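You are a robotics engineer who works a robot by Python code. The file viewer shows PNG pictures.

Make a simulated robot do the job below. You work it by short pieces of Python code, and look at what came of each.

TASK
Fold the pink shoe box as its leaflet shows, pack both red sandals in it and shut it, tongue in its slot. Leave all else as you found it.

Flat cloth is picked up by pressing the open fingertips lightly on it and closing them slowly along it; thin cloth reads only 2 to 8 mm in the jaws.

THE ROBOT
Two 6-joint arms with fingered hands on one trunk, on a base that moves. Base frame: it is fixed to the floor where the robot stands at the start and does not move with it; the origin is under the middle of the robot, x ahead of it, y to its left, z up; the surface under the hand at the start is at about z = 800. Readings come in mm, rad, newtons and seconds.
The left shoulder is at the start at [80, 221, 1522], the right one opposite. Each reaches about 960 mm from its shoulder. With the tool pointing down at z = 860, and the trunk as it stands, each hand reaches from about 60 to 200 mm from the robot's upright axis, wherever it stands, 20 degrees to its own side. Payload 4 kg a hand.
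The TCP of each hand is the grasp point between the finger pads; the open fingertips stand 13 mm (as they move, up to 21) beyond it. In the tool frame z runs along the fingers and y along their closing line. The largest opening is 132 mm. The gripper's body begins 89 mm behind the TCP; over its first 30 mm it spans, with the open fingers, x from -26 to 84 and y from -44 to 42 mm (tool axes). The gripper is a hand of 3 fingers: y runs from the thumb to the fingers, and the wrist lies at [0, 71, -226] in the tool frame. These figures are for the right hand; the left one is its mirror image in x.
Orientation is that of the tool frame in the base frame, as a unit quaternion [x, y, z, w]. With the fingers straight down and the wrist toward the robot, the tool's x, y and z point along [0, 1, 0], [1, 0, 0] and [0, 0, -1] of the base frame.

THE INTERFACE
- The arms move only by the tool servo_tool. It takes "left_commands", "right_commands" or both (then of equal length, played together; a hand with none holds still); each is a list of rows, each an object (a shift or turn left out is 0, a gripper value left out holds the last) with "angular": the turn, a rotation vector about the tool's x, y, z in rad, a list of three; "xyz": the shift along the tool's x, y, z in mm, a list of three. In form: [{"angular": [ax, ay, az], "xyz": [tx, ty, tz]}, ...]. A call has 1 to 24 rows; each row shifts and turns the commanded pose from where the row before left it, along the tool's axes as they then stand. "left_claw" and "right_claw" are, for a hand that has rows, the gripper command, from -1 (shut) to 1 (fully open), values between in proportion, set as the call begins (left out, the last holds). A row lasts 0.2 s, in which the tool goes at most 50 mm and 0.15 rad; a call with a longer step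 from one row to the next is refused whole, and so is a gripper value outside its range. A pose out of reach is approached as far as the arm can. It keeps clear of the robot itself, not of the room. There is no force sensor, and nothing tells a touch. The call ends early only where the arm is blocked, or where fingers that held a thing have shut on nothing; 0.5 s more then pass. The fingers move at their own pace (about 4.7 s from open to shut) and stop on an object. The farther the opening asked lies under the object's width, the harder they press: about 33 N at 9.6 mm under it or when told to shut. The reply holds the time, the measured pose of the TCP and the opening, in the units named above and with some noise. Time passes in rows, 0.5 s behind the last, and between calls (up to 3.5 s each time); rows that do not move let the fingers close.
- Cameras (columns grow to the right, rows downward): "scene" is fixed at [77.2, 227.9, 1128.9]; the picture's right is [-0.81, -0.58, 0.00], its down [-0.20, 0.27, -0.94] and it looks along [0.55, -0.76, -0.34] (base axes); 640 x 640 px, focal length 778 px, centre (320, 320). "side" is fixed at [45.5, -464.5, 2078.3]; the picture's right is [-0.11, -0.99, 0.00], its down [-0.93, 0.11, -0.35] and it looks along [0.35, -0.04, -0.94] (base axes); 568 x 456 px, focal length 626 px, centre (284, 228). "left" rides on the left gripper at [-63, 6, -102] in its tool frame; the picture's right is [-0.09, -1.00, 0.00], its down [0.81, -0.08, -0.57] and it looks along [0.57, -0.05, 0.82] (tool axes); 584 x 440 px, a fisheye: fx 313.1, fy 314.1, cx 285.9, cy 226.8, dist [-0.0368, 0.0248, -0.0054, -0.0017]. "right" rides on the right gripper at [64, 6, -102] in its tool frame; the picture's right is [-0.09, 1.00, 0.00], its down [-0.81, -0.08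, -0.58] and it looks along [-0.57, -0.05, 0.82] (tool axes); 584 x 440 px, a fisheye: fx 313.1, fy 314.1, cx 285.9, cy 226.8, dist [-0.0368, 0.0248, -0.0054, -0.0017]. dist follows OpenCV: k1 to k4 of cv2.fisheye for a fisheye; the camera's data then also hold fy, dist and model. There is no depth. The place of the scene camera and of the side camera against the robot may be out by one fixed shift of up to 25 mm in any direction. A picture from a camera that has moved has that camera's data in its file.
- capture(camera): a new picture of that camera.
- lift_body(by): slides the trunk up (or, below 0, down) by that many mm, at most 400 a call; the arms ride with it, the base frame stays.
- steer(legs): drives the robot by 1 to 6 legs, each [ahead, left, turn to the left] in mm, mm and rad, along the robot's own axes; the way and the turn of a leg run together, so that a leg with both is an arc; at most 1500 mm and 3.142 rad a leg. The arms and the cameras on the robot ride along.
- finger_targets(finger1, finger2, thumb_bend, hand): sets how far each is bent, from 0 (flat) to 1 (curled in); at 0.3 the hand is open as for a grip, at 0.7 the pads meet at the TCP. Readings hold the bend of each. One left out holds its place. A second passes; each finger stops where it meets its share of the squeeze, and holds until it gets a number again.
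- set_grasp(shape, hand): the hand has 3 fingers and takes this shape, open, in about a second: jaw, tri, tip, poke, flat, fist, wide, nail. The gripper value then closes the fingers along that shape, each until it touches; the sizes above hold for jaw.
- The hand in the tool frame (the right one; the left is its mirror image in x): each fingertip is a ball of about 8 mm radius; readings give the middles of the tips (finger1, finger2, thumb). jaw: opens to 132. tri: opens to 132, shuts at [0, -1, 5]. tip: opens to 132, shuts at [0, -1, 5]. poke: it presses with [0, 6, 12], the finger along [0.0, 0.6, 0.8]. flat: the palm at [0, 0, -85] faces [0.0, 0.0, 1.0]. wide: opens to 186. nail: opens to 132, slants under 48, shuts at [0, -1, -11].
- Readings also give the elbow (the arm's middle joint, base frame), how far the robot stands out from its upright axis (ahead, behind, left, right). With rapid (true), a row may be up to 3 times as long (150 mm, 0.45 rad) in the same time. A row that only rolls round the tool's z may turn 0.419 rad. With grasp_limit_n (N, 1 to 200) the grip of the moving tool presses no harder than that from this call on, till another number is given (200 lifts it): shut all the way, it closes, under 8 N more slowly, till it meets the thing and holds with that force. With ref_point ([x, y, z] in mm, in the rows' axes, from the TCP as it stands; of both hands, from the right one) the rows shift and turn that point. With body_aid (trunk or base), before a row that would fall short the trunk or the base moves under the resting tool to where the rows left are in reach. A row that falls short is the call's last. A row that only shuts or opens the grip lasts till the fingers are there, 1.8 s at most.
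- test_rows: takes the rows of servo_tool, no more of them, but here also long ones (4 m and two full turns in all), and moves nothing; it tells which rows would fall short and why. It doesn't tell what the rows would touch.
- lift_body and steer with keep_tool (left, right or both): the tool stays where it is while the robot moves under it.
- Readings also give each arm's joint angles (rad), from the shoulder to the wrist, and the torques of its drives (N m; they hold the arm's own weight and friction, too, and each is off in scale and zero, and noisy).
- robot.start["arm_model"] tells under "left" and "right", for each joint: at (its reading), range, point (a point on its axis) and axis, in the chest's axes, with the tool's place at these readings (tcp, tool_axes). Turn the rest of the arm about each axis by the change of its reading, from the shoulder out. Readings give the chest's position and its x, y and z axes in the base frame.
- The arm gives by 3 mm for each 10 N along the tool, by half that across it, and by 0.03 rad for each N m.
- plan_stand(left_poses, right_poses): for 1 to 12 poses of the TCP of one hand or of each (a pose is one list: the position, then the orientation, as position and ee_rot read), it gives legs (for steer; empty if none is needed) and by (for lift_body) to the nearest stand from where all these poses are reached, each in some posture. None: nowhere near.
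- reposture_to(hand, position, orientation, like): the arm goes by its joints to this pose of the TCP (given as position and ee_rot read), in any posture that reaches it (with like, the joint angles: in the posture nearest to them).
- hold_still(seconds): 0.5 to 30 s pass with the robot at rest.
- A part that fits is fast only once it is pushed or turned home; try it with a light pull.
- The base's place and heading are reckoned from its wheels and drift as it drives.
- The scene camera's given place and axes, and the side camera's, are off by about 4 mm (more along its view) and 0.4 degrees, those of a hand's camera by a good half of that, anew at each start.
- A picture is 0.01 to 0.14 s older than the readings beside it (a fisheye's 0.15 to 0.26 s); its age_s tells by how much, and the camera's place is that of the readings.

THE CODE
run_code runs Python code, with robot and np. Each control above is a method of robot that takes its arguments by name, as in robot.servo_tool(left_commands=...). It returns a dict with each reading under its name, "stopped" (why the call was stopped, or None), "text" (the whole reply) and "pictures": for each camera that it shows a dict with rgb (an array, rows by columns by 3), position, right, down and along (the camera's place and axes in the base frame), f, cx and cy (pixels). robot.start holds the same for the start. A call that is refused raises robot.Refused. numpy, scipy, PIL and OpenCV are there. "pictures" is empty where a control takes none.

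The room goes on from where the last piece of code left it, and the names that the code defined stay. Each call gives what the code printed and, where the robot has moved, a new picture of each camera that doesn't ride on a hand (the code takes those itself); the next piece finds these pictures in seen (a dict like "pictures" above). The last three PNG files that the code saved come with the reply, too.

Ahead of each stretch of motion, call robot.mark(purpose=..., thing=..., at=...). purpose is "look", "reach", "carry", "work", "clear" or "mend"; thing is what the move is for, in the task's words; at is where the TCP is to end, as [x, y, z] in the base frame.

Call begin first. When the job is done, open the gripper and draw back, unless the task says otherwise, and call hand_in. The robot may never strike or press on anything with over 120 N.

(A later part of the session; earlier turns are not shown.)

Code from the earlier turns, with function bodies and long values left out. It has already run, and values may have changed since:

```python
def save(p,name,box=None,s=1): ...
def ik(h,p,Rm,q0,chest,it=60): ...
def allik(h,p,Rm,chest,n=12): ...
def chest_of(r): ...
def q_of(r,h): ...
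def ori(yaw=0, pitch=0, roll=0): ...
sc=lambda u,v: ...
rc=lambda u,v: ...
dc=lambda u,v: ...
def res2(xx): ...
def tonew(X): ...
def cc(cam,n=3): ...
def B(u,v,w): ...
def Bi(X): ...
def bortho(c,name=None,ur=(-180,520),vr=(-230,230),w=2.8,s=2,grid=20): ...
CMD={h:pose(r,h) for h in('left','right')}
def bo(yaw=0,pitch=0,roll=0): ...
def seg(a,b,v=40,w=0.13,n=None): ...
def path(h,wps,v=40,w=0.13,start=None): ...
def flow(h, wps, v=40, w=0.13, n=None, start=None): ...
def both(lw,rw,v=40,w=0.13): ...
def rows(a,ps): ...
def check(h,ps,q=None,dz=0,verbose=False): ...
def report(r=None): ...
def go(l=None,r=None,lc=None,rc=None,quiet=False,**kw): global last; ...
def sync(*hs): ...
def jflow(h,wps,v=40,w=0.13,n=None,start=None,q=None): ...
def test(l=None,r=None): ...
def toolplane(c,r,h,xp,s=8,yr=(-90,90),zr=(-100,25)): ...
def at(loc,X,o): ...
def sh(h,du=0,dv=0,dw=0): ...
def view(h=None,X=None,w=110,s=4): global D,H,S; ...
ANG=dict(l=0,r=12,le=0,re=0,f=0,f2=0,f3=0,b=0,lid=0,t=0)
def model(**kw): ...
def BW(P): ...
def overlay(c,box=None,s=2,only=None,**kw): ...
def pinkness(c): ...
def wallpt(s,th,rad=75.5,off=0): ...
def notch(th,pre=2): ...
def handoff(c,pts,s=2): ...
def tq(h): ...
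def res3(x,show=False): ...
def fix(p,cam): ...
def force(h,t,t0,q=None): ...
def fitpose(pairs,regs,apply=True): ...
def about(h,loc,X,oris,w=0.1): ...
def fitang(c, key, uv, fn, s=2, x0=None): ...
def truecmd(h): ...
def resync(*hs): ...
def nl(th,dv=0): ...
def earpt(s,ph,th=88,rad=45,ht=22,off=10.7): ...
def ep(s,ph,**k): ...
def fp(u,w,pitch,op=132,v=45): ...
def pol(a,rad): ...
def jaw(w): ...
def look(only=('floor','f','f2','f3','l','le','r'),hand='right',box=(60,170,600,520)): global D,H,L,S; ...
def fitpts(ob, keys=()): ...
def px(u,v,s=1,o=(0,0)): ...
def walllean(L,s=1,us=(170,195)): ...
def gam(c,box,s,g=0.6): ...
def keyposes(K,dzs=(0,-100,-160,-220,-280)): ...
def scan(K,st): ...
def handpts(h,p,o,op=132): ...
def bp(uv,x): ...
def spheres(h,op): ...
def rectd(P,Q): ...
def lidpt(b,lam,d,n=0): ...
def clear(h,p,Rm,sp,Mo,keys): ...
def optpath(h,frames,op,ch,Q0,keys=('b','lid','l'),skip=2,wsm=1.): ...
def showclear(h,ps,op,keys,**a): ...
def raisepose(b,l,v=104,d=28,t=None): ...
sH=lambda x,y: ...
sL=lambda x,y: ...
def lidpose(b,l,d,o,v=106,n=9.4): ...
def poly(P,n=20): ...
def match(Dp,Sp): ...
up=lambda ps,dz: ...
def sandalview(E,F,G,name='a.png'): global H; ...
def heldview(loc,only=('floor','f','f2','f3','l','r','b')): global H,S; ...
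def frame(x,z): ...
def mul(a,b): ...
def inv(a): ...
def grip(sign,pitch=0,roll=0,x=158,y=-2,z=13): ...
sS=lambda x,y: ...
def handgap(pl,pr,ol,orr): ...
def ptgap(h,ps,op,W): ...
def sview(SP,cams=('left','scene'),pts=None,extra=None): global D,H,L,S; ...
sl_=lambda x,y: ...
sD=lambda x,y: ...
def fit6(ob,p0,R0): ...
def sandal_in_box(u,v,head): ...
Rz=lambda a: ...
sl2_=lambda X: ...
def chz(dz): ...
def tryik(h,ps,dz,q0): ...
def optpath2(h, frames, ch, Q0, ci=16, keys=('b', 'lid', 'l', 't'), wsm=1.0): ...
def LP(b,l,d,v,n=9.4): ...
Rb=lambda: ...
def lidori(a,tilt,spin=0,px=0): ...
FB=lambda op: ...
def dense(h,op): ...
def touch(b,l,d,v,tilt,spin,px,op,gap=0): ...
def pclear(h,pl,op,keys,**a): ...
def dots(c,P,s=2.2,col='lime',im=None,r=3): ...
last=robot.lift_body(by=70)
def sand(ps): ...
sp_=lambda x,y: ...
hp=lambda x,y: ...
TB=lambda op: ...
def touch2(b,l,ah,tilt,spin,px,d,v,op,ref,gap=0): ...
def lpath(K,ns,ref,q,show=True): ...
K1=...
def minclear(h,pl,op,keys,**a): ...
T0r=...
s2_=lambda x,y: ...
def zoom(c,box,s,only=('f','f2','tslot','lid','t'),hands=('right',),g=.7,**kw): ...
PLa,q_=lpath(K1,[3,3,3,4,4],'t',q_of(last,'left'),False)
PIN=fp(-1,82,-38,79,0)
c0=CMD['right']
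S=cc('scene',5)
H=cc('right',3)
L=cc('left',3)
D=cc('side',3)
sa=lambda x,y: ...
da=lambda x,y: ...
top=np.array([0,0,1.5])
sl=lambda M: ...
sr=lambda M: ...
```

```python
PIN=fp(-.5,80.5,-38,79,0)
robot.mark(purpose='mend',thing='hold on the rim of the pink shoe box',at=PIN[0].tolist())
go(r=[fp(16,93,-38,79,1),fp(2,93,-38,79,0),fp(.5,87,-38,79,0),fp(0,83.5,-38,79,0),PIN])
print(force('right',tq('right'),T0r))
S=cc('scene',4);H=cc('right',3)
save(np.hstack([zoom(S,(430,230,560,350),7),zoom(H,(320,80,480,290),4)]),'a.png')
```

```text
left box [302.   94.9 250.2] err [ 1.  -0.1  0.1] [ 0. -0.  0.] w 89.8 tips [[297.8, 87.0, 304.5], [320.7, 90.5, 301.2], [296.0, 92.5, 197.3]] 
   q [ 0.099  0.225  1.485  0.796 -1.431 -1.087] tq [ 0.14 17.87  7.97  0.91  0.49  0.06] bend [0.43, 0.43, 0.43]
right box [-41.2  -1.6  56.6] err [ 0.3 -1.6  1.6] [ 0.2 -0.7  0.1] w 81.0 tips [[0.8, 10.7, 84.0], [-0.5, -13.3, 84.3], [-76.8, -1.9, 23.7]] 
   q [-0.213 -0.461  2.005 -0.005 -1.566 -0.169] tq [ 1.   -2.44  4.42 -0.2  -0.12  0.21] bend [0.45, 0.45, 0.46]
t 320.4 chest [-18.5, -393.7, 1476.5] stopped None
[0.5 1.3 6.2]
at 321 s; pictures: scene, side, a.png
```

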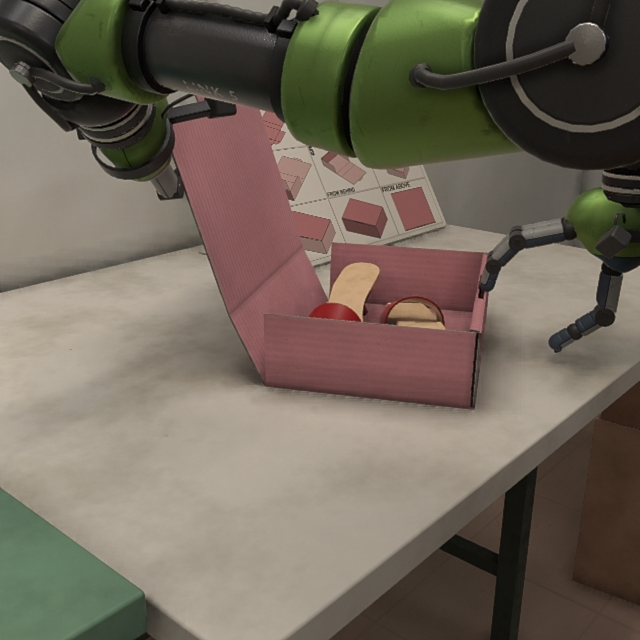

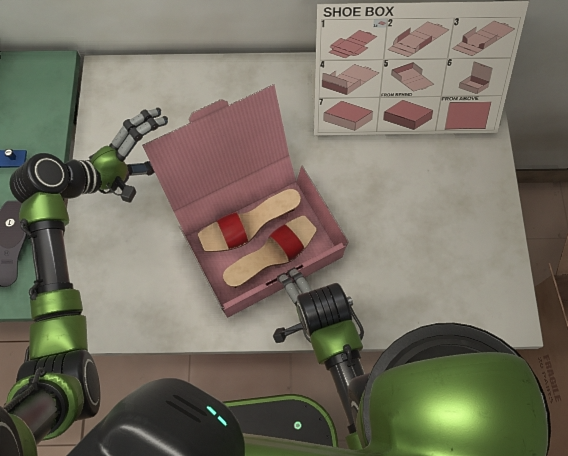

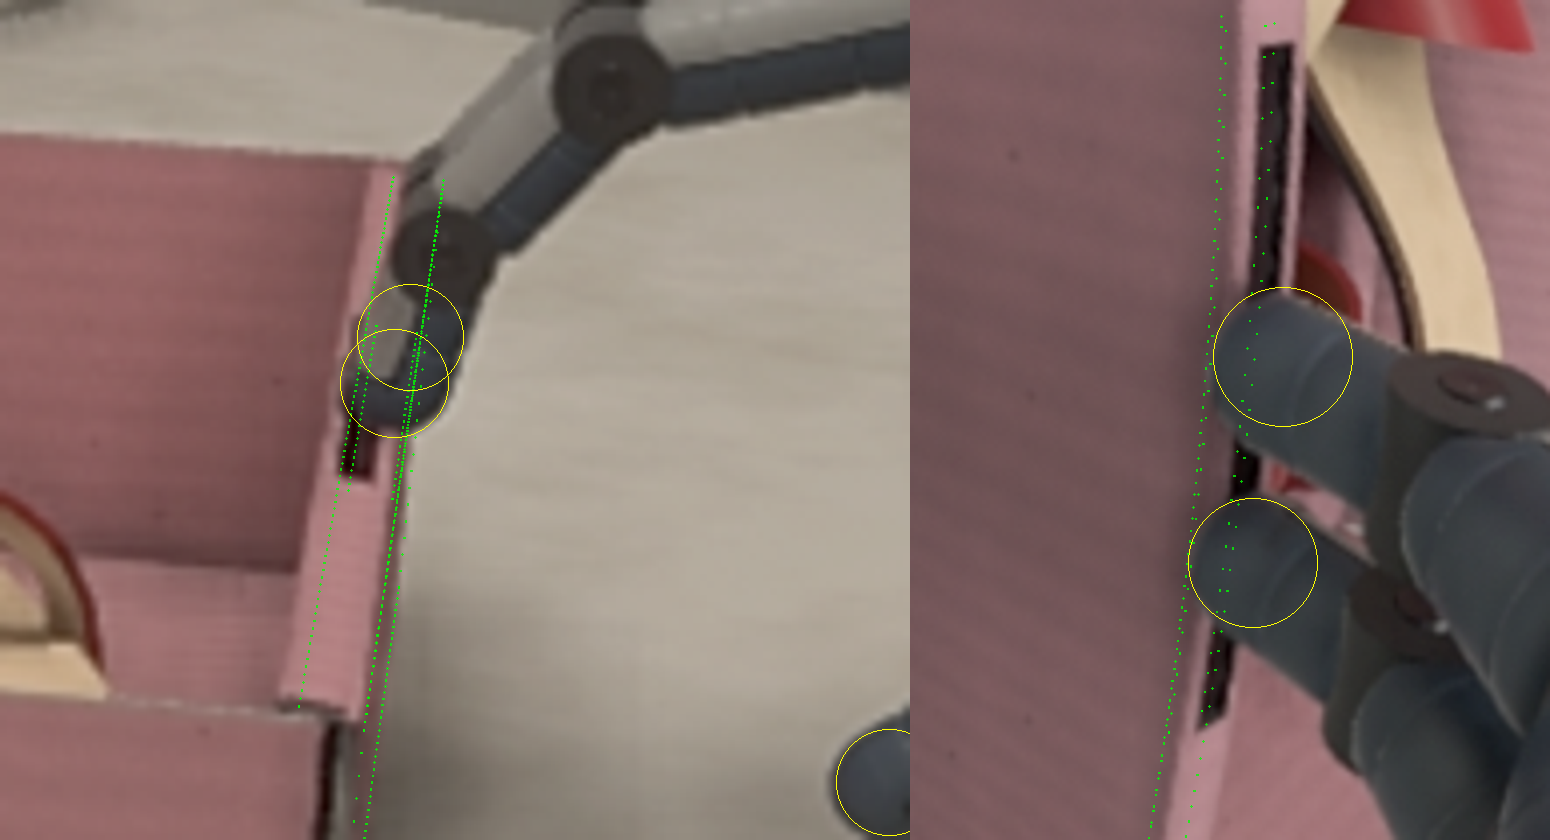

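```python
ch0=chest_of(last)
K1=[(62,9,83,-17,-1,0,130,93,90),(76,9,82,-8,0,0,124,100,90),(91,11,92,12,-5,0,98,104,90),(93,20,110,36,-8,2,55,92,90)]
PLa,q_=lpath(K1,[3,4,4],'t',q_of(last,'left'))
print(Bi(CMD['left'][0]),Bi(PLa[1][0]),(CMD['left'][1]*PLa[1][1].inv()).magnitude())
PIN=fp(-.5,78.5,-38,79,0)
pl=[CMD['left']]+path('left',PLa[1:],45,.149)
if test(pl,[PIN]):
    robot.mark(purpose='work',thing='lid of the pink shoe box, fold over',at=PLa[-1][0].tolist())
    go(l=pl,r=[PIN]);print(force('right',tq('right'),T0r))
    ANG.update(b=92,lid=20,f=90.2)
    look(only=('floor','f','f2','l','r','b','lid','t','tslot'),box=(100,20,640,440))
```

```text
[62.  9.] [ 0.07  0.18  1.52  0.73 -1.3  -0.97] 0.0 n 26.2 thumb 1 f 28 25 body 33 tongue 44 table 171 | 
[67.  9.] [ 0.08  0.15  1.57  0.76 -1.36 -0.99] 0.0 n 23.8 thumb 1 f 32 26 body 36 tongue 48 table 178 | 20 0.05
[72.  9.] [ 0.09  0.13  1.6   0.79 -1.4  -1.02] 0.0 n 21.0 thumb 1 f 35 26 body 40 tongue 52 table 182 | 19 0.05
[76.  9.] [ 0.09  0.11  1.62  0.81 -1.45 -1.06] 0.0 n 18.5 thumb 1 f 37 26 body 43 tongue 54 table 184 | 18 0.06
[81.  9.] [ 0.1   0.1   1.63  0.83 -1.5  -1.13] 0.0 n 15.5 thumb 1 f 38 24 body 45 tongue 55 table 183 | 20 0.08
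[85. 10.] [ 0.09  0.09  1.64  0.82 -1.54 -1.21] 0.0 n 12.5 thumb 1 f 36 19 body 48 tongue 53 table 179 | 22 0.10
[89. 10.] [ 0.08  0.09  1.64  0.8  -1.57 -1.3 ] 0.0 n 10.5 thumb 1 f 33 14 body 50 tongue 51 table 173 | 19 0.11
[91. 11.] [ 0.07  0.12  1.6   0.77 -1.6  -1.4 ] 0.0 n 10.8 thumb 1 f 31 9 body 52 tongue 49 table 166 | 12 0.11
[92. 12.] [ 0.06  0.15  1.56  0.74 -1.62 -1.51] 0.0 n 10.8 thumb 1 f 28 5 body 53 tongue 47 table 159 | 11 0.11
[92. 14.] [ 0.03  0.18  1.52  0.69 -1.63 -1.61] 0.0 n 10.8 thumb 1 f 24 2 body 53 tongue 44 table 150 | 13 0.12
[93. 17.] [-0.    0.21  1.48  0.63 -1.63 -1.7 ] 0.0 n 13.0 thumb 3 f 21 1 body 55 tongue 43 table 139 | 13 0.13
[93. 20.] [-0.04  0.25  1.44  0.55 -1.62 -1.8 ] 0.0 n 17.2 thumb 7 f 20 1 body 59 tongue 45 table 128 | 13 0.14
[301.153  95.358 250.064] [291.918  99.575 245.834] 0.10612175212134053
every row is in reach
left box [174.8  86.2 189.7] err [0.6 0.1 2.5] [ 0.4  0.2 -0. ] w 89.9 tips [[144.0, 80.3, 235.6], [162.4, 66.2, 238.8], [192.2, 92.5, 139.7]] 
   q [-0.037  0.248  1.464  0.545 -1.634 -1.787] tq [-0.03 15.69  8.26  0.42  0.06 -0.15] bend [0.42, 0.43, 0.43]
right box [-42.9  -0.6  55.6] err [-1.6 -1.3  2.6] [ 0.3 -1.2  0.1] w 77.7 tips [[-3.8, 12.3, 82.0], [-4.0, -13.2, 80.8], [-78.2, -1.0, 22.4]] 
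   q [-0.211 -0.464  2.002 -0.005 -1.553 -0.169] tq [ 0.1  -0.64  4.05 -0.03 -0.06  0.11] bend [0.47, 0.47, 0.46]
t 323.6 chest [-19.3, -392.5, 1476.7] stopped None
[-1.7 -0.8  8.5]
at 324 s; pictures: scene, side, a.png, b.png
```

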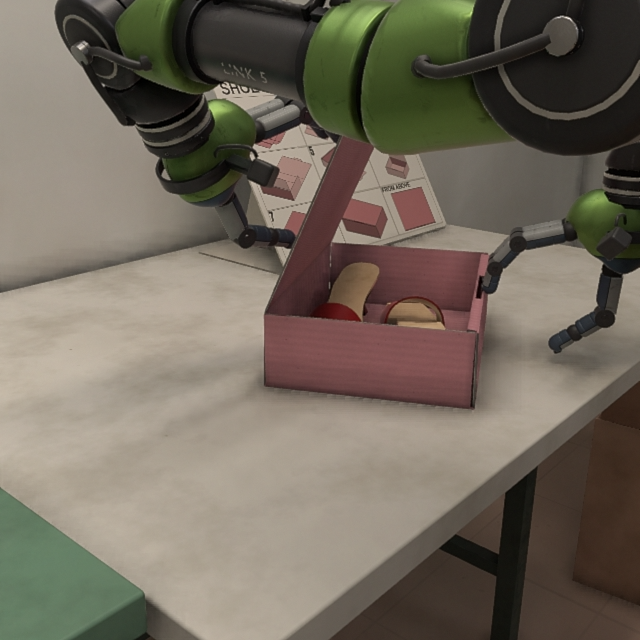

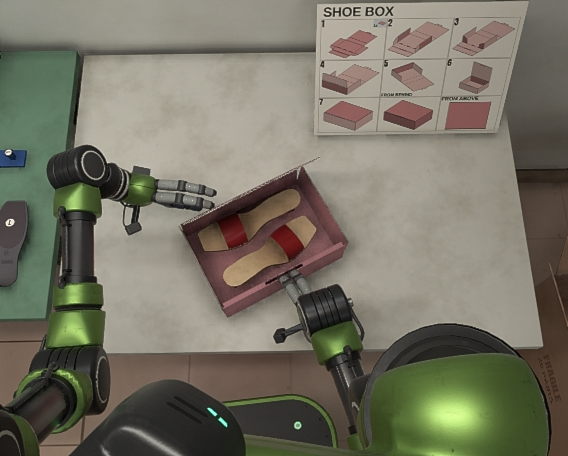

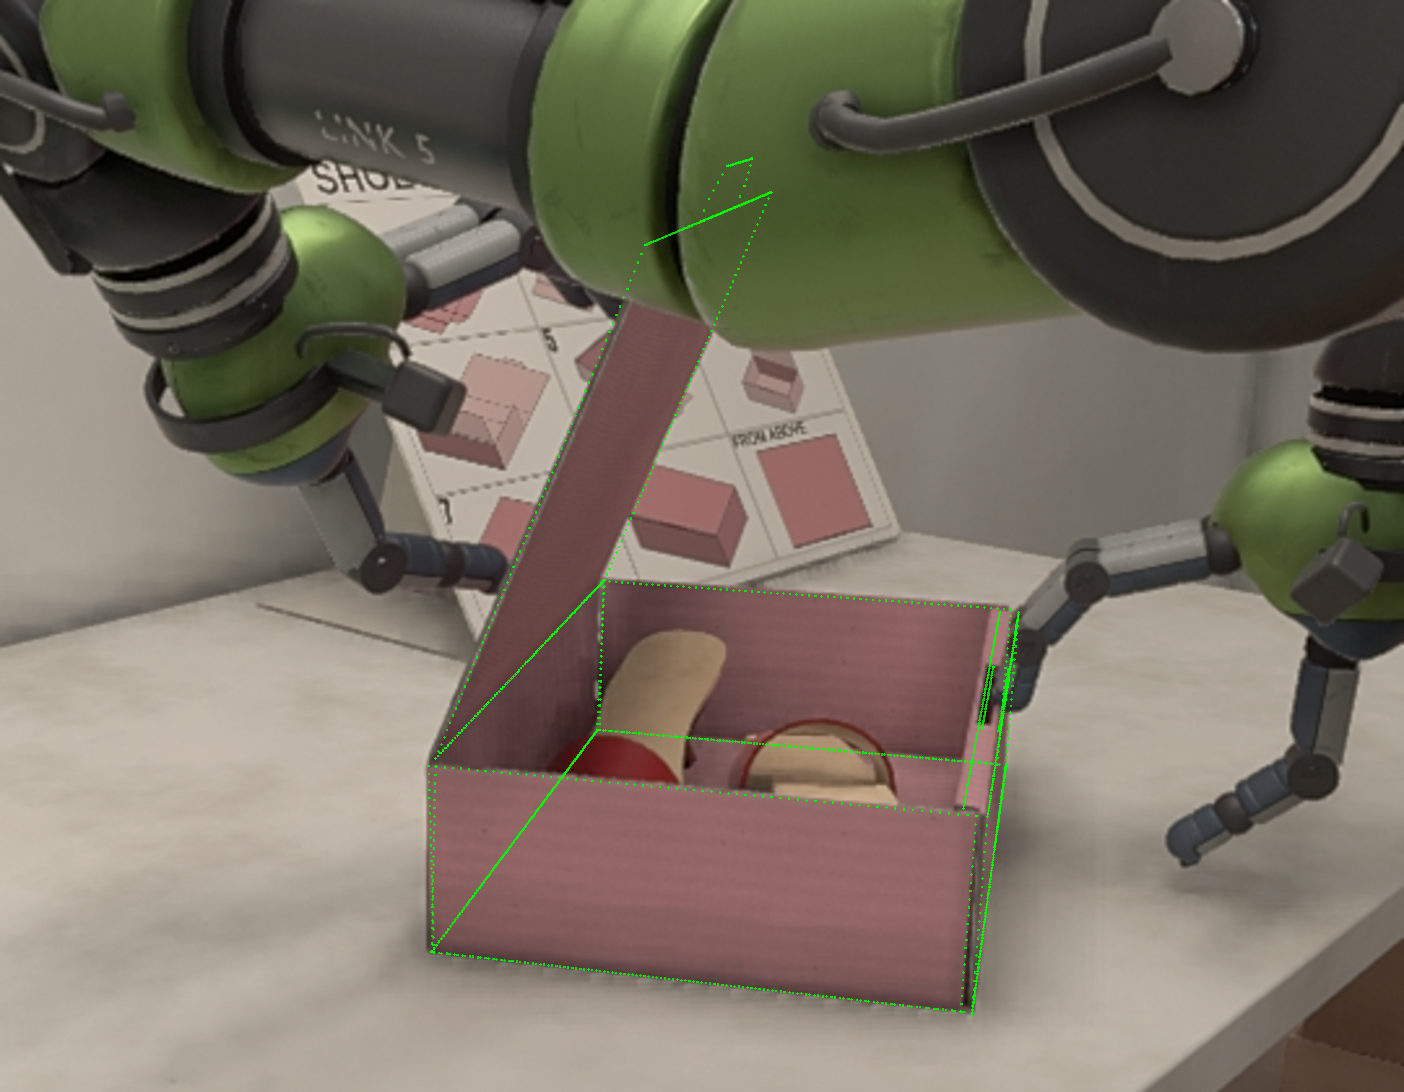

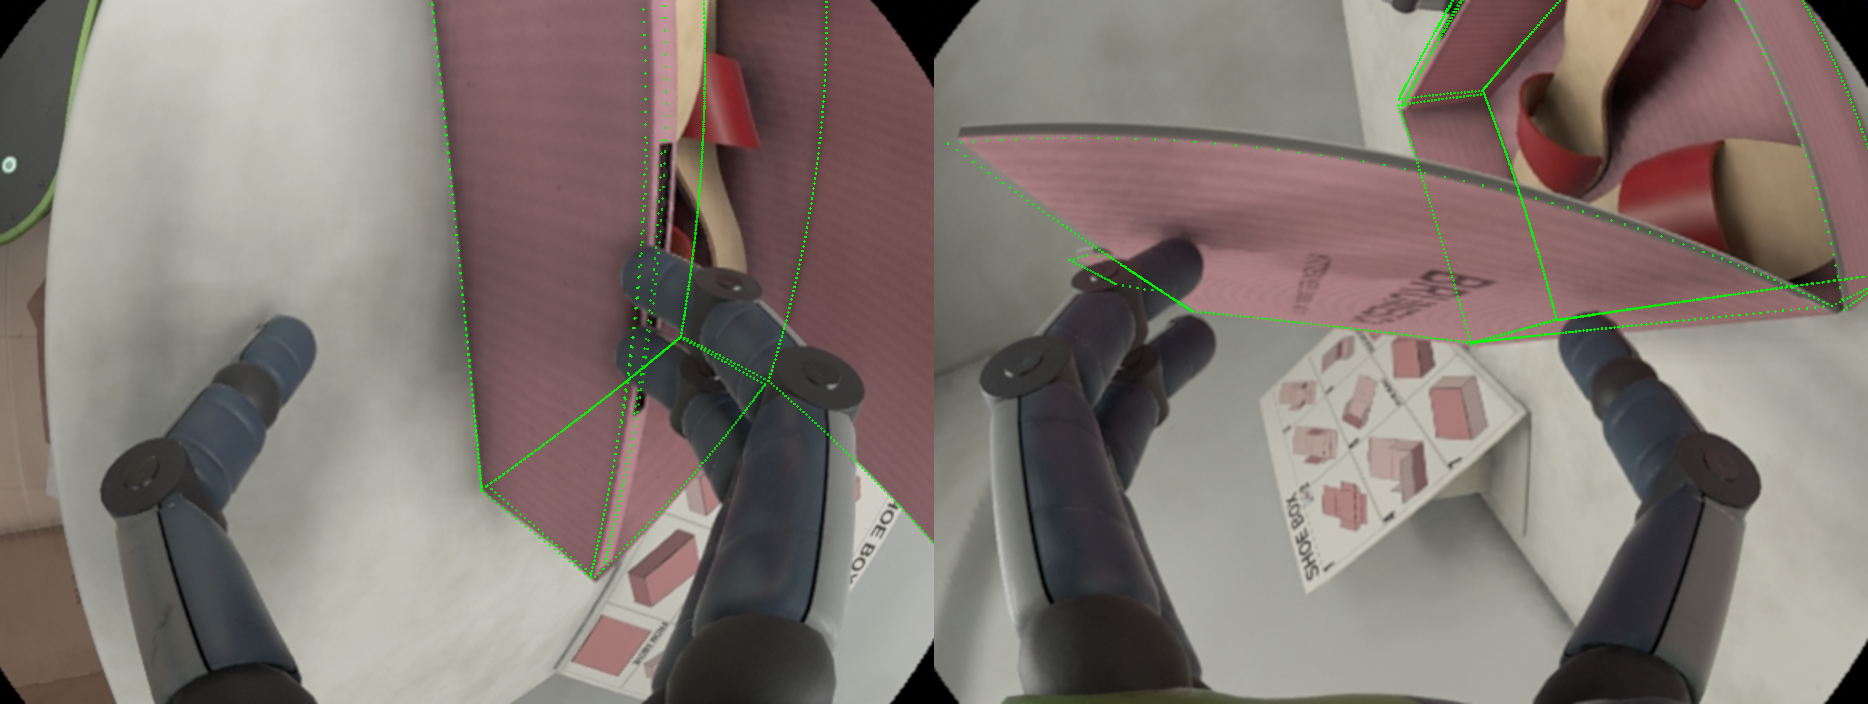

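```python
K2=[(91,23,110,36,-8,2,160,74,90),(91,31,121,54,-8,3,143,52,113),(91,39,129,68,-8,3,128,30,132),(91,55,145,82,-5,0,129,12,132)]
PLb,q_=lpath(K2,[4,4,4],'f',q_of(last,'left'))
pl=path('left',PLb[1:],45,.149)
if test(pl):
    robot.mark(purpose='work',thing='lid of the pink shoe box, fold over',at=PLb[-1][0].tolist())
    go(l=pl,lc=132);print(force('right',tq('right'),T0r))
    ANG.update(b=91,lid=55)
    look(only=('floor','f','f2','l','r','b','lid','t','tslot'),box=(100,20,640,440))
```

```text
[91. 23.] [-0.04  0.25  1.44  0.55 -1.62 -1.8 ] 0.0 n 20.2 thumb 5 f 20 1 body 58 tongue 46 table 127 | 
[91. 25.] [-0.06  0.29  1.39  0.5  -1.61 -1.86] 0.0 n 19.8 thumb 7 f 19 1 body 58 tongue 46 table 118 | 9 0.10
[91. 27.] [-0.09  0.33  1.35  0.45 -1.61 -1.92] 0.0 n 19.0 thumb 9 f 17 1 body 59 tongue 46 table 110 | 9 0.09
[91. 29.] [-0.12  0.36  1.31  0.4  -1.61 -1.97] 0.0 n 18.2 thumb 10 f 16 1 body 60 tongue 47 table 102 | 9 0.09
[91. 31.] [-0.15  0.39  1.26  0.36 -1.6  -2.01] 0.0 n 17.8 thumb 11 f 15 1 body 62 tongue 49 table 95 | 8 0.08
[91. 33.] [-0.17  0.43  1.21  0.32 -1.58 -2.05] 0.0 n 17.0 thumb 11 f 13 1 body 64 tongue 51 table 87 | 9 0.07
[91. 35.] [-0.2   0.47  1.14  0.28 -1.57 -2.09] 0.0 n 16.5 thumb 12 f 12 1 body 67 tongue 55 table 78 | 9 0.06
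[91. 37.] [-0.22  0.5   1.09  0.24 -1.55 -2.12] 0.0 n 15.8 thumb 15 f 11 1 body 70 tongue 58 table 71 | 8 0.06
[91. 39.] [-0.25  0.52  1.06  0.19 -1.54 -2.14] 0.0 n 15.2 thumb 17 f 10 1 body 75 tongue 59 table 69 | 6 0.07
[91. 42.] [-0.29  0.54  1.05  0.14 -1.54 -2.15] 0.0 n 14.5 thumb 16 f 8 1 body 80 tongue 59 table 70 | 7 0.07
[91. 46.] [-0.32  0.54  1.05  0.09 -1.53 -2.17] 0.0 n 13.8 thumb 15 f 7 1 body 85 tongue 59 table 70 | 8 0.08
[91. 50.] [-0.36  0.54  1.05  0.03 -1.51 -2.19] 0.0 n 13.0 thumb 13 f 5 1 body 88 tongue 59 table 69 | 9 0.08
[91. 55.] [-0.41  0.54  1.05 -0.03 -1.5  -2.2 ] 0.0 n 12.2 thumb 11 f 4 1 body 91 tongue 59 table 68 | 9 0.09
every row is in reach
left box [162.5  20.3 120.9] err [-0.5  1.  -1.9] [ 0.4  0.5 -0.1] w 132.2 tips [[98.2, 24.3, 155.9], [101.3, 0.8, 159.7], [221.1, 26.4, 74.8]] 
   q [-0.407  0.534  1.068 -0.037 -1.504 -2.203] tq [-0.59 22.07  8.13  0.27  0.21  0.14] bend [0.31, 0.3, 0.29]
right box [-43.3  -0.7  55.4] err [-2.  -1.5  2.4] [ 0.3 -1.1  0.2] w 78.8 tips [[-4.3, 12.3, 81.8], [-4.5, -13.2, 80.6], [-78.6, -1.1, 22.3]] 
   q [-0.213 -0.464  2.002 -0.005 -1.553 -0.168] tq [ 0.5  -0.99  4.85 -0.06  0.36  0.15] bend [0.46, 0.46, 0.46]
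t 326.6 chest [-19.2, -393.0, 1476.7] stopped None
[-1.8 -0.3  6.8]
at 327 s; pictures: scene, side, a.png, b.png
```

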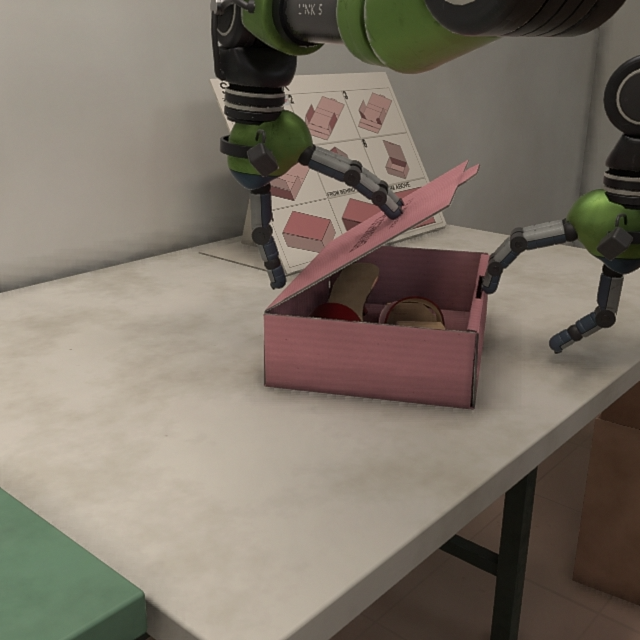

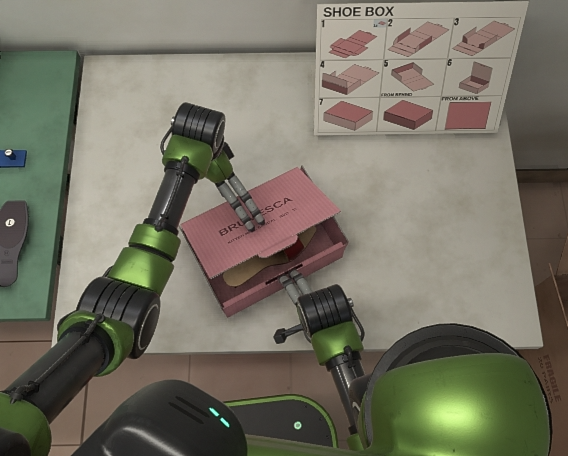

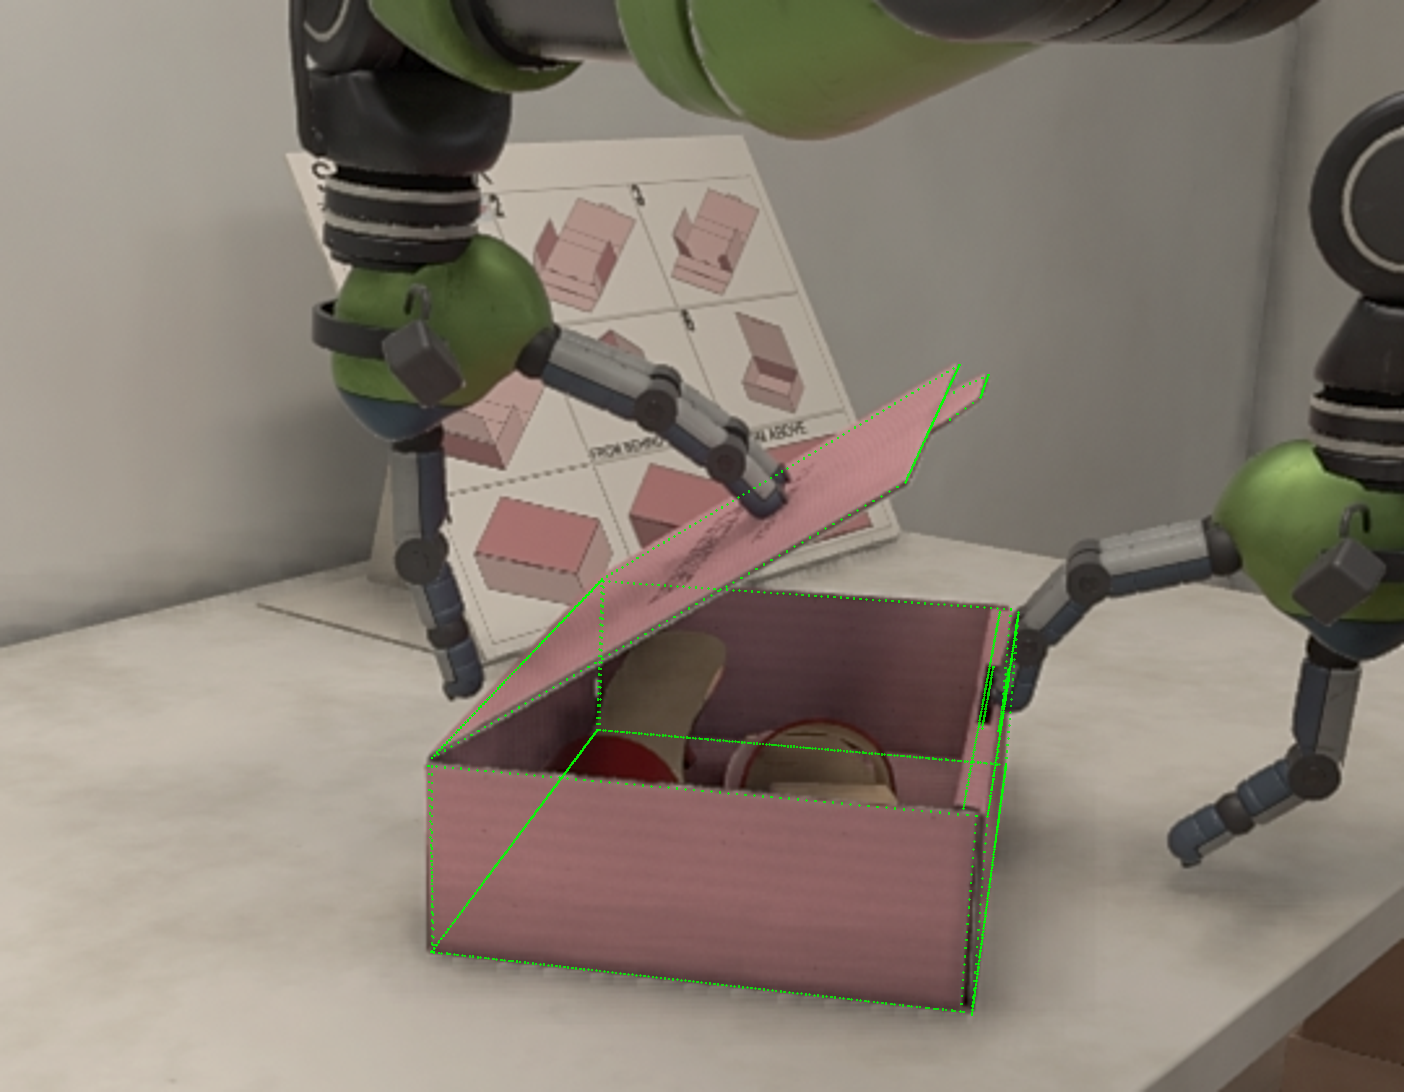

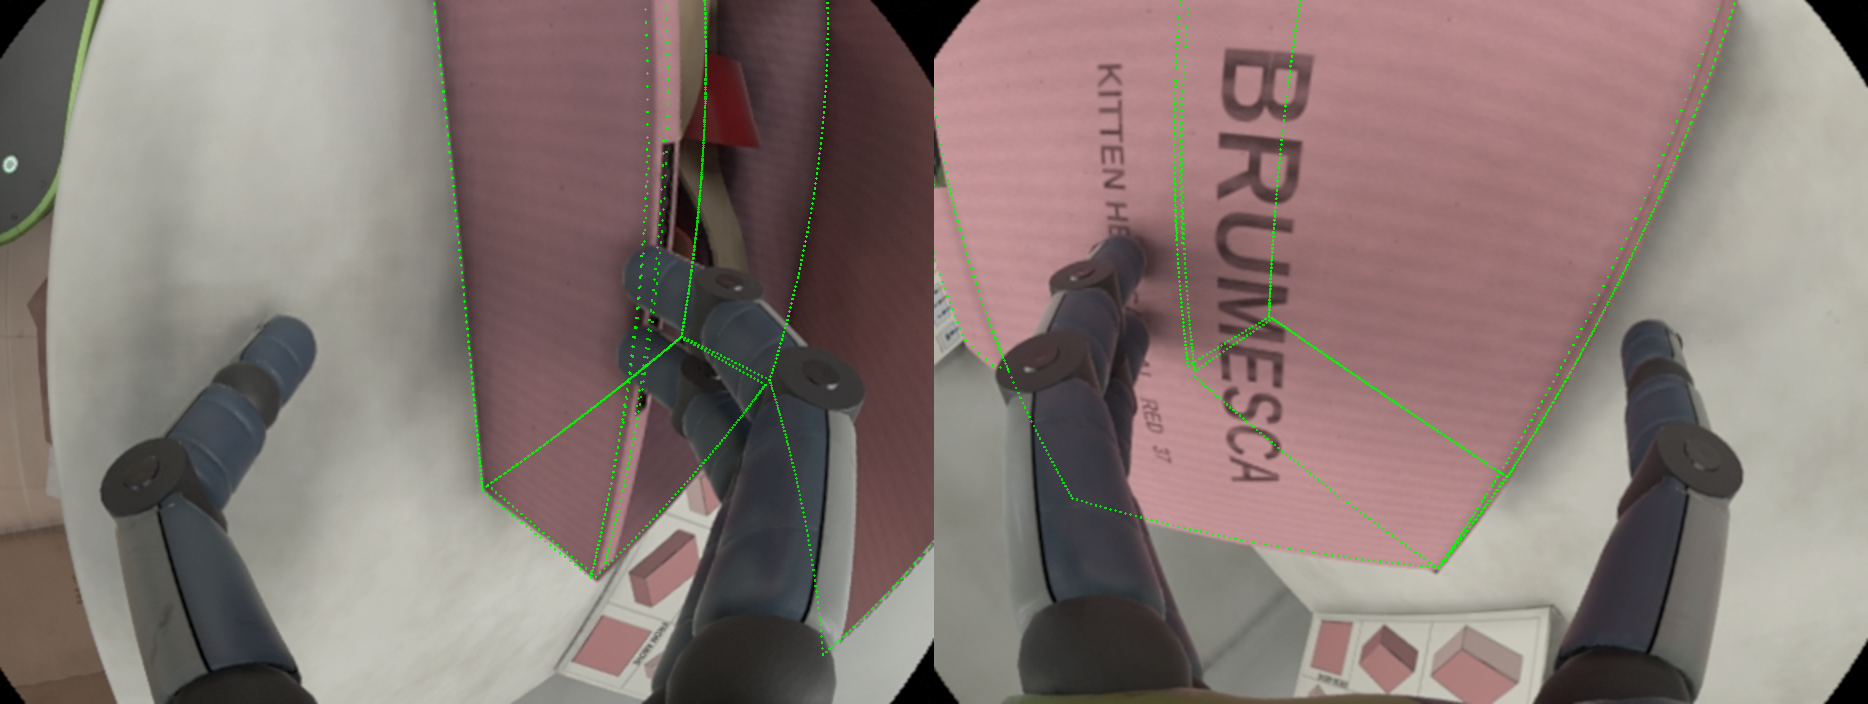

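```python
K3=[(91,55,145,82,-5,0,129,12,132),(91,70,158,89,-1,0,135,6,132),(91,82.5,167,90,0,0,136,6,132)]
PLc,q_=lpath(K3,[4,4],'f',q_of(last,'left'))
pl=PLc[1:5]+[PLc[4]]+PLc[5:]+[PLc[-1]]*2
c0=CMD['right']
pr=[c0]*3+[fp(-6,85,-38,79,0),fp(-20,91,-38,79,0),fp(-34,99,-38,79,0),fp(-39,108,-38,79,0),fp(-39,116,-38,79,0),fp(-36,122,-38,79,0),fp(-28,124,-38,79,0),fp(-20,120,-38,79,0)]
la=[59,63,67,70,70,73.5,76.8,80,82.5,82.5,82.5]
print([minclear('right',[p],79,('lid','t'),lid=l_)[0] for p,l_ in zip(pr,la)],len(pl),len(pr))
print(Bi(pl[-1][0]+pl[-1][1].apply(TB(132))))
if test(pl,pr):
    robot.mark(purpose='work',thing='lid of the pink shoe box, lower',at=pl[-1][0].tolist())
    go(pl,pr);T0r=tq('right');T0l=tq('left')
    ANG.update(b=91,lid=82.5,f=89)
    look(only=('floor','f','f2','l','r','b','lid','t','tslot'),box=(100,20,640,440))
    save(np.hstack([zoom(S,(440,220,540,330),8),zoom(S,(250,230,370,340),8,only=('b','lid','l'),hands=('left',))]),'c.png')
```

```text
[91. 55.] [-0.41  0.54  1.05 -0.03 -1.5  -2.2 ] 0.0 n 12.2 thumb 11 f 4 1 body 91 tongue 59 table 68 | 
[91. 59.] [-0.44  0.53  1.08 -0.09 -1.48 -2.21] 0.0 n 11.8 thumb 9 f 3 1 body 90 tongue 57 table 69 | 7 0.08
[91. 63.] [-0.48  0.52  1.1  -0.15 -1.47 -2.21] 0.0 n 11.5 thumb 7 f 2 1 body 90 tongue 56 table 70 | 6 0.07
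[91. 67.] [-0.51  0.5   1.12 -0.2  -1.45 -2.21] 0.0 n 11.0 thumb 5 f 1 1 body 89 tongue 54 table 70 | 6 0.06
[91. 70.] [-0.53  0.48  1.15 -0.25 -1.44 -2.2 ] 0.0 n 10.8 thumb 3 f 1 1 body 88 tongue 54 table 69 | 5 0.05
[91. 73.] [-0.55  0.46  1.17 -0.29 -1.42 -2.18] 0.0 n 10.8 thumb 2 f 1 1 body 86 tongue 53 table 68 | 5 0.05
[91. 77.] [-0.57  0.44  1.19 -0.33 -1.4  -2.16] 0.0 n 10.8 thumb 1 f 1 1 body 85 tongue 53 table 67 | 5 0.04
[91. 80.] [-0.59  0.43  1.2  -0.36 -1.39 -2.15] 0.0 n 11.8 thumb 1 f 2 2 body 85 tongue 53 table 66 | 4 0.04
[91. 83.] [-0.6   0.41  1.22 -0.4  -1.38 -2.13] 0.0 n 15.8 thumb 1 f 6 6 body 87 tongue 54 table 68 | 1 0.03
[12, 12, 12, 18, 24, 32, 29, 25, 26, 21, 13] 11 11
[211.621   6.     77.   ]
every row is in reach
left box [137.9   4.9  96.3] err [-1.  -1.6 -1.7] [ 0.5  0.4 -0.2] w 131.6 tips [[65.7, 17.3, 107.9], [64.7, -7.2, 108.0], [209.7, 4.6, 75.4]] 
   q [-0.609  0.408  1.232 -0.398 -1.389 -2.135] tq [-0.47 20.11  7.71 -0.42  0.36  0.  ] bend [0.3, 0.3, 0.29]
right box [-61.6  -0.5  90.9] err [-1.  -0.9 -3.6] [-0.  -0.1 -0. ] w 79.5 tips [[-21.4, 11.6, 115.2], [-22.4, -13.2, 115.4], [-97.5, -0.7, 58.4]] 
   q [-0.202 -0.522  2.147 -0.007 -1.655 -0.176] tq [-0.17 -0.87  7.36  0.02  0.62  0.1 ] bend [0.47, 0.46, 0.46]
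t 330.4 chest [-18.3, -395.1, 1475.2] stopped None
at 330 s; pictures: scene, side, a.png, b.png, c.png
```

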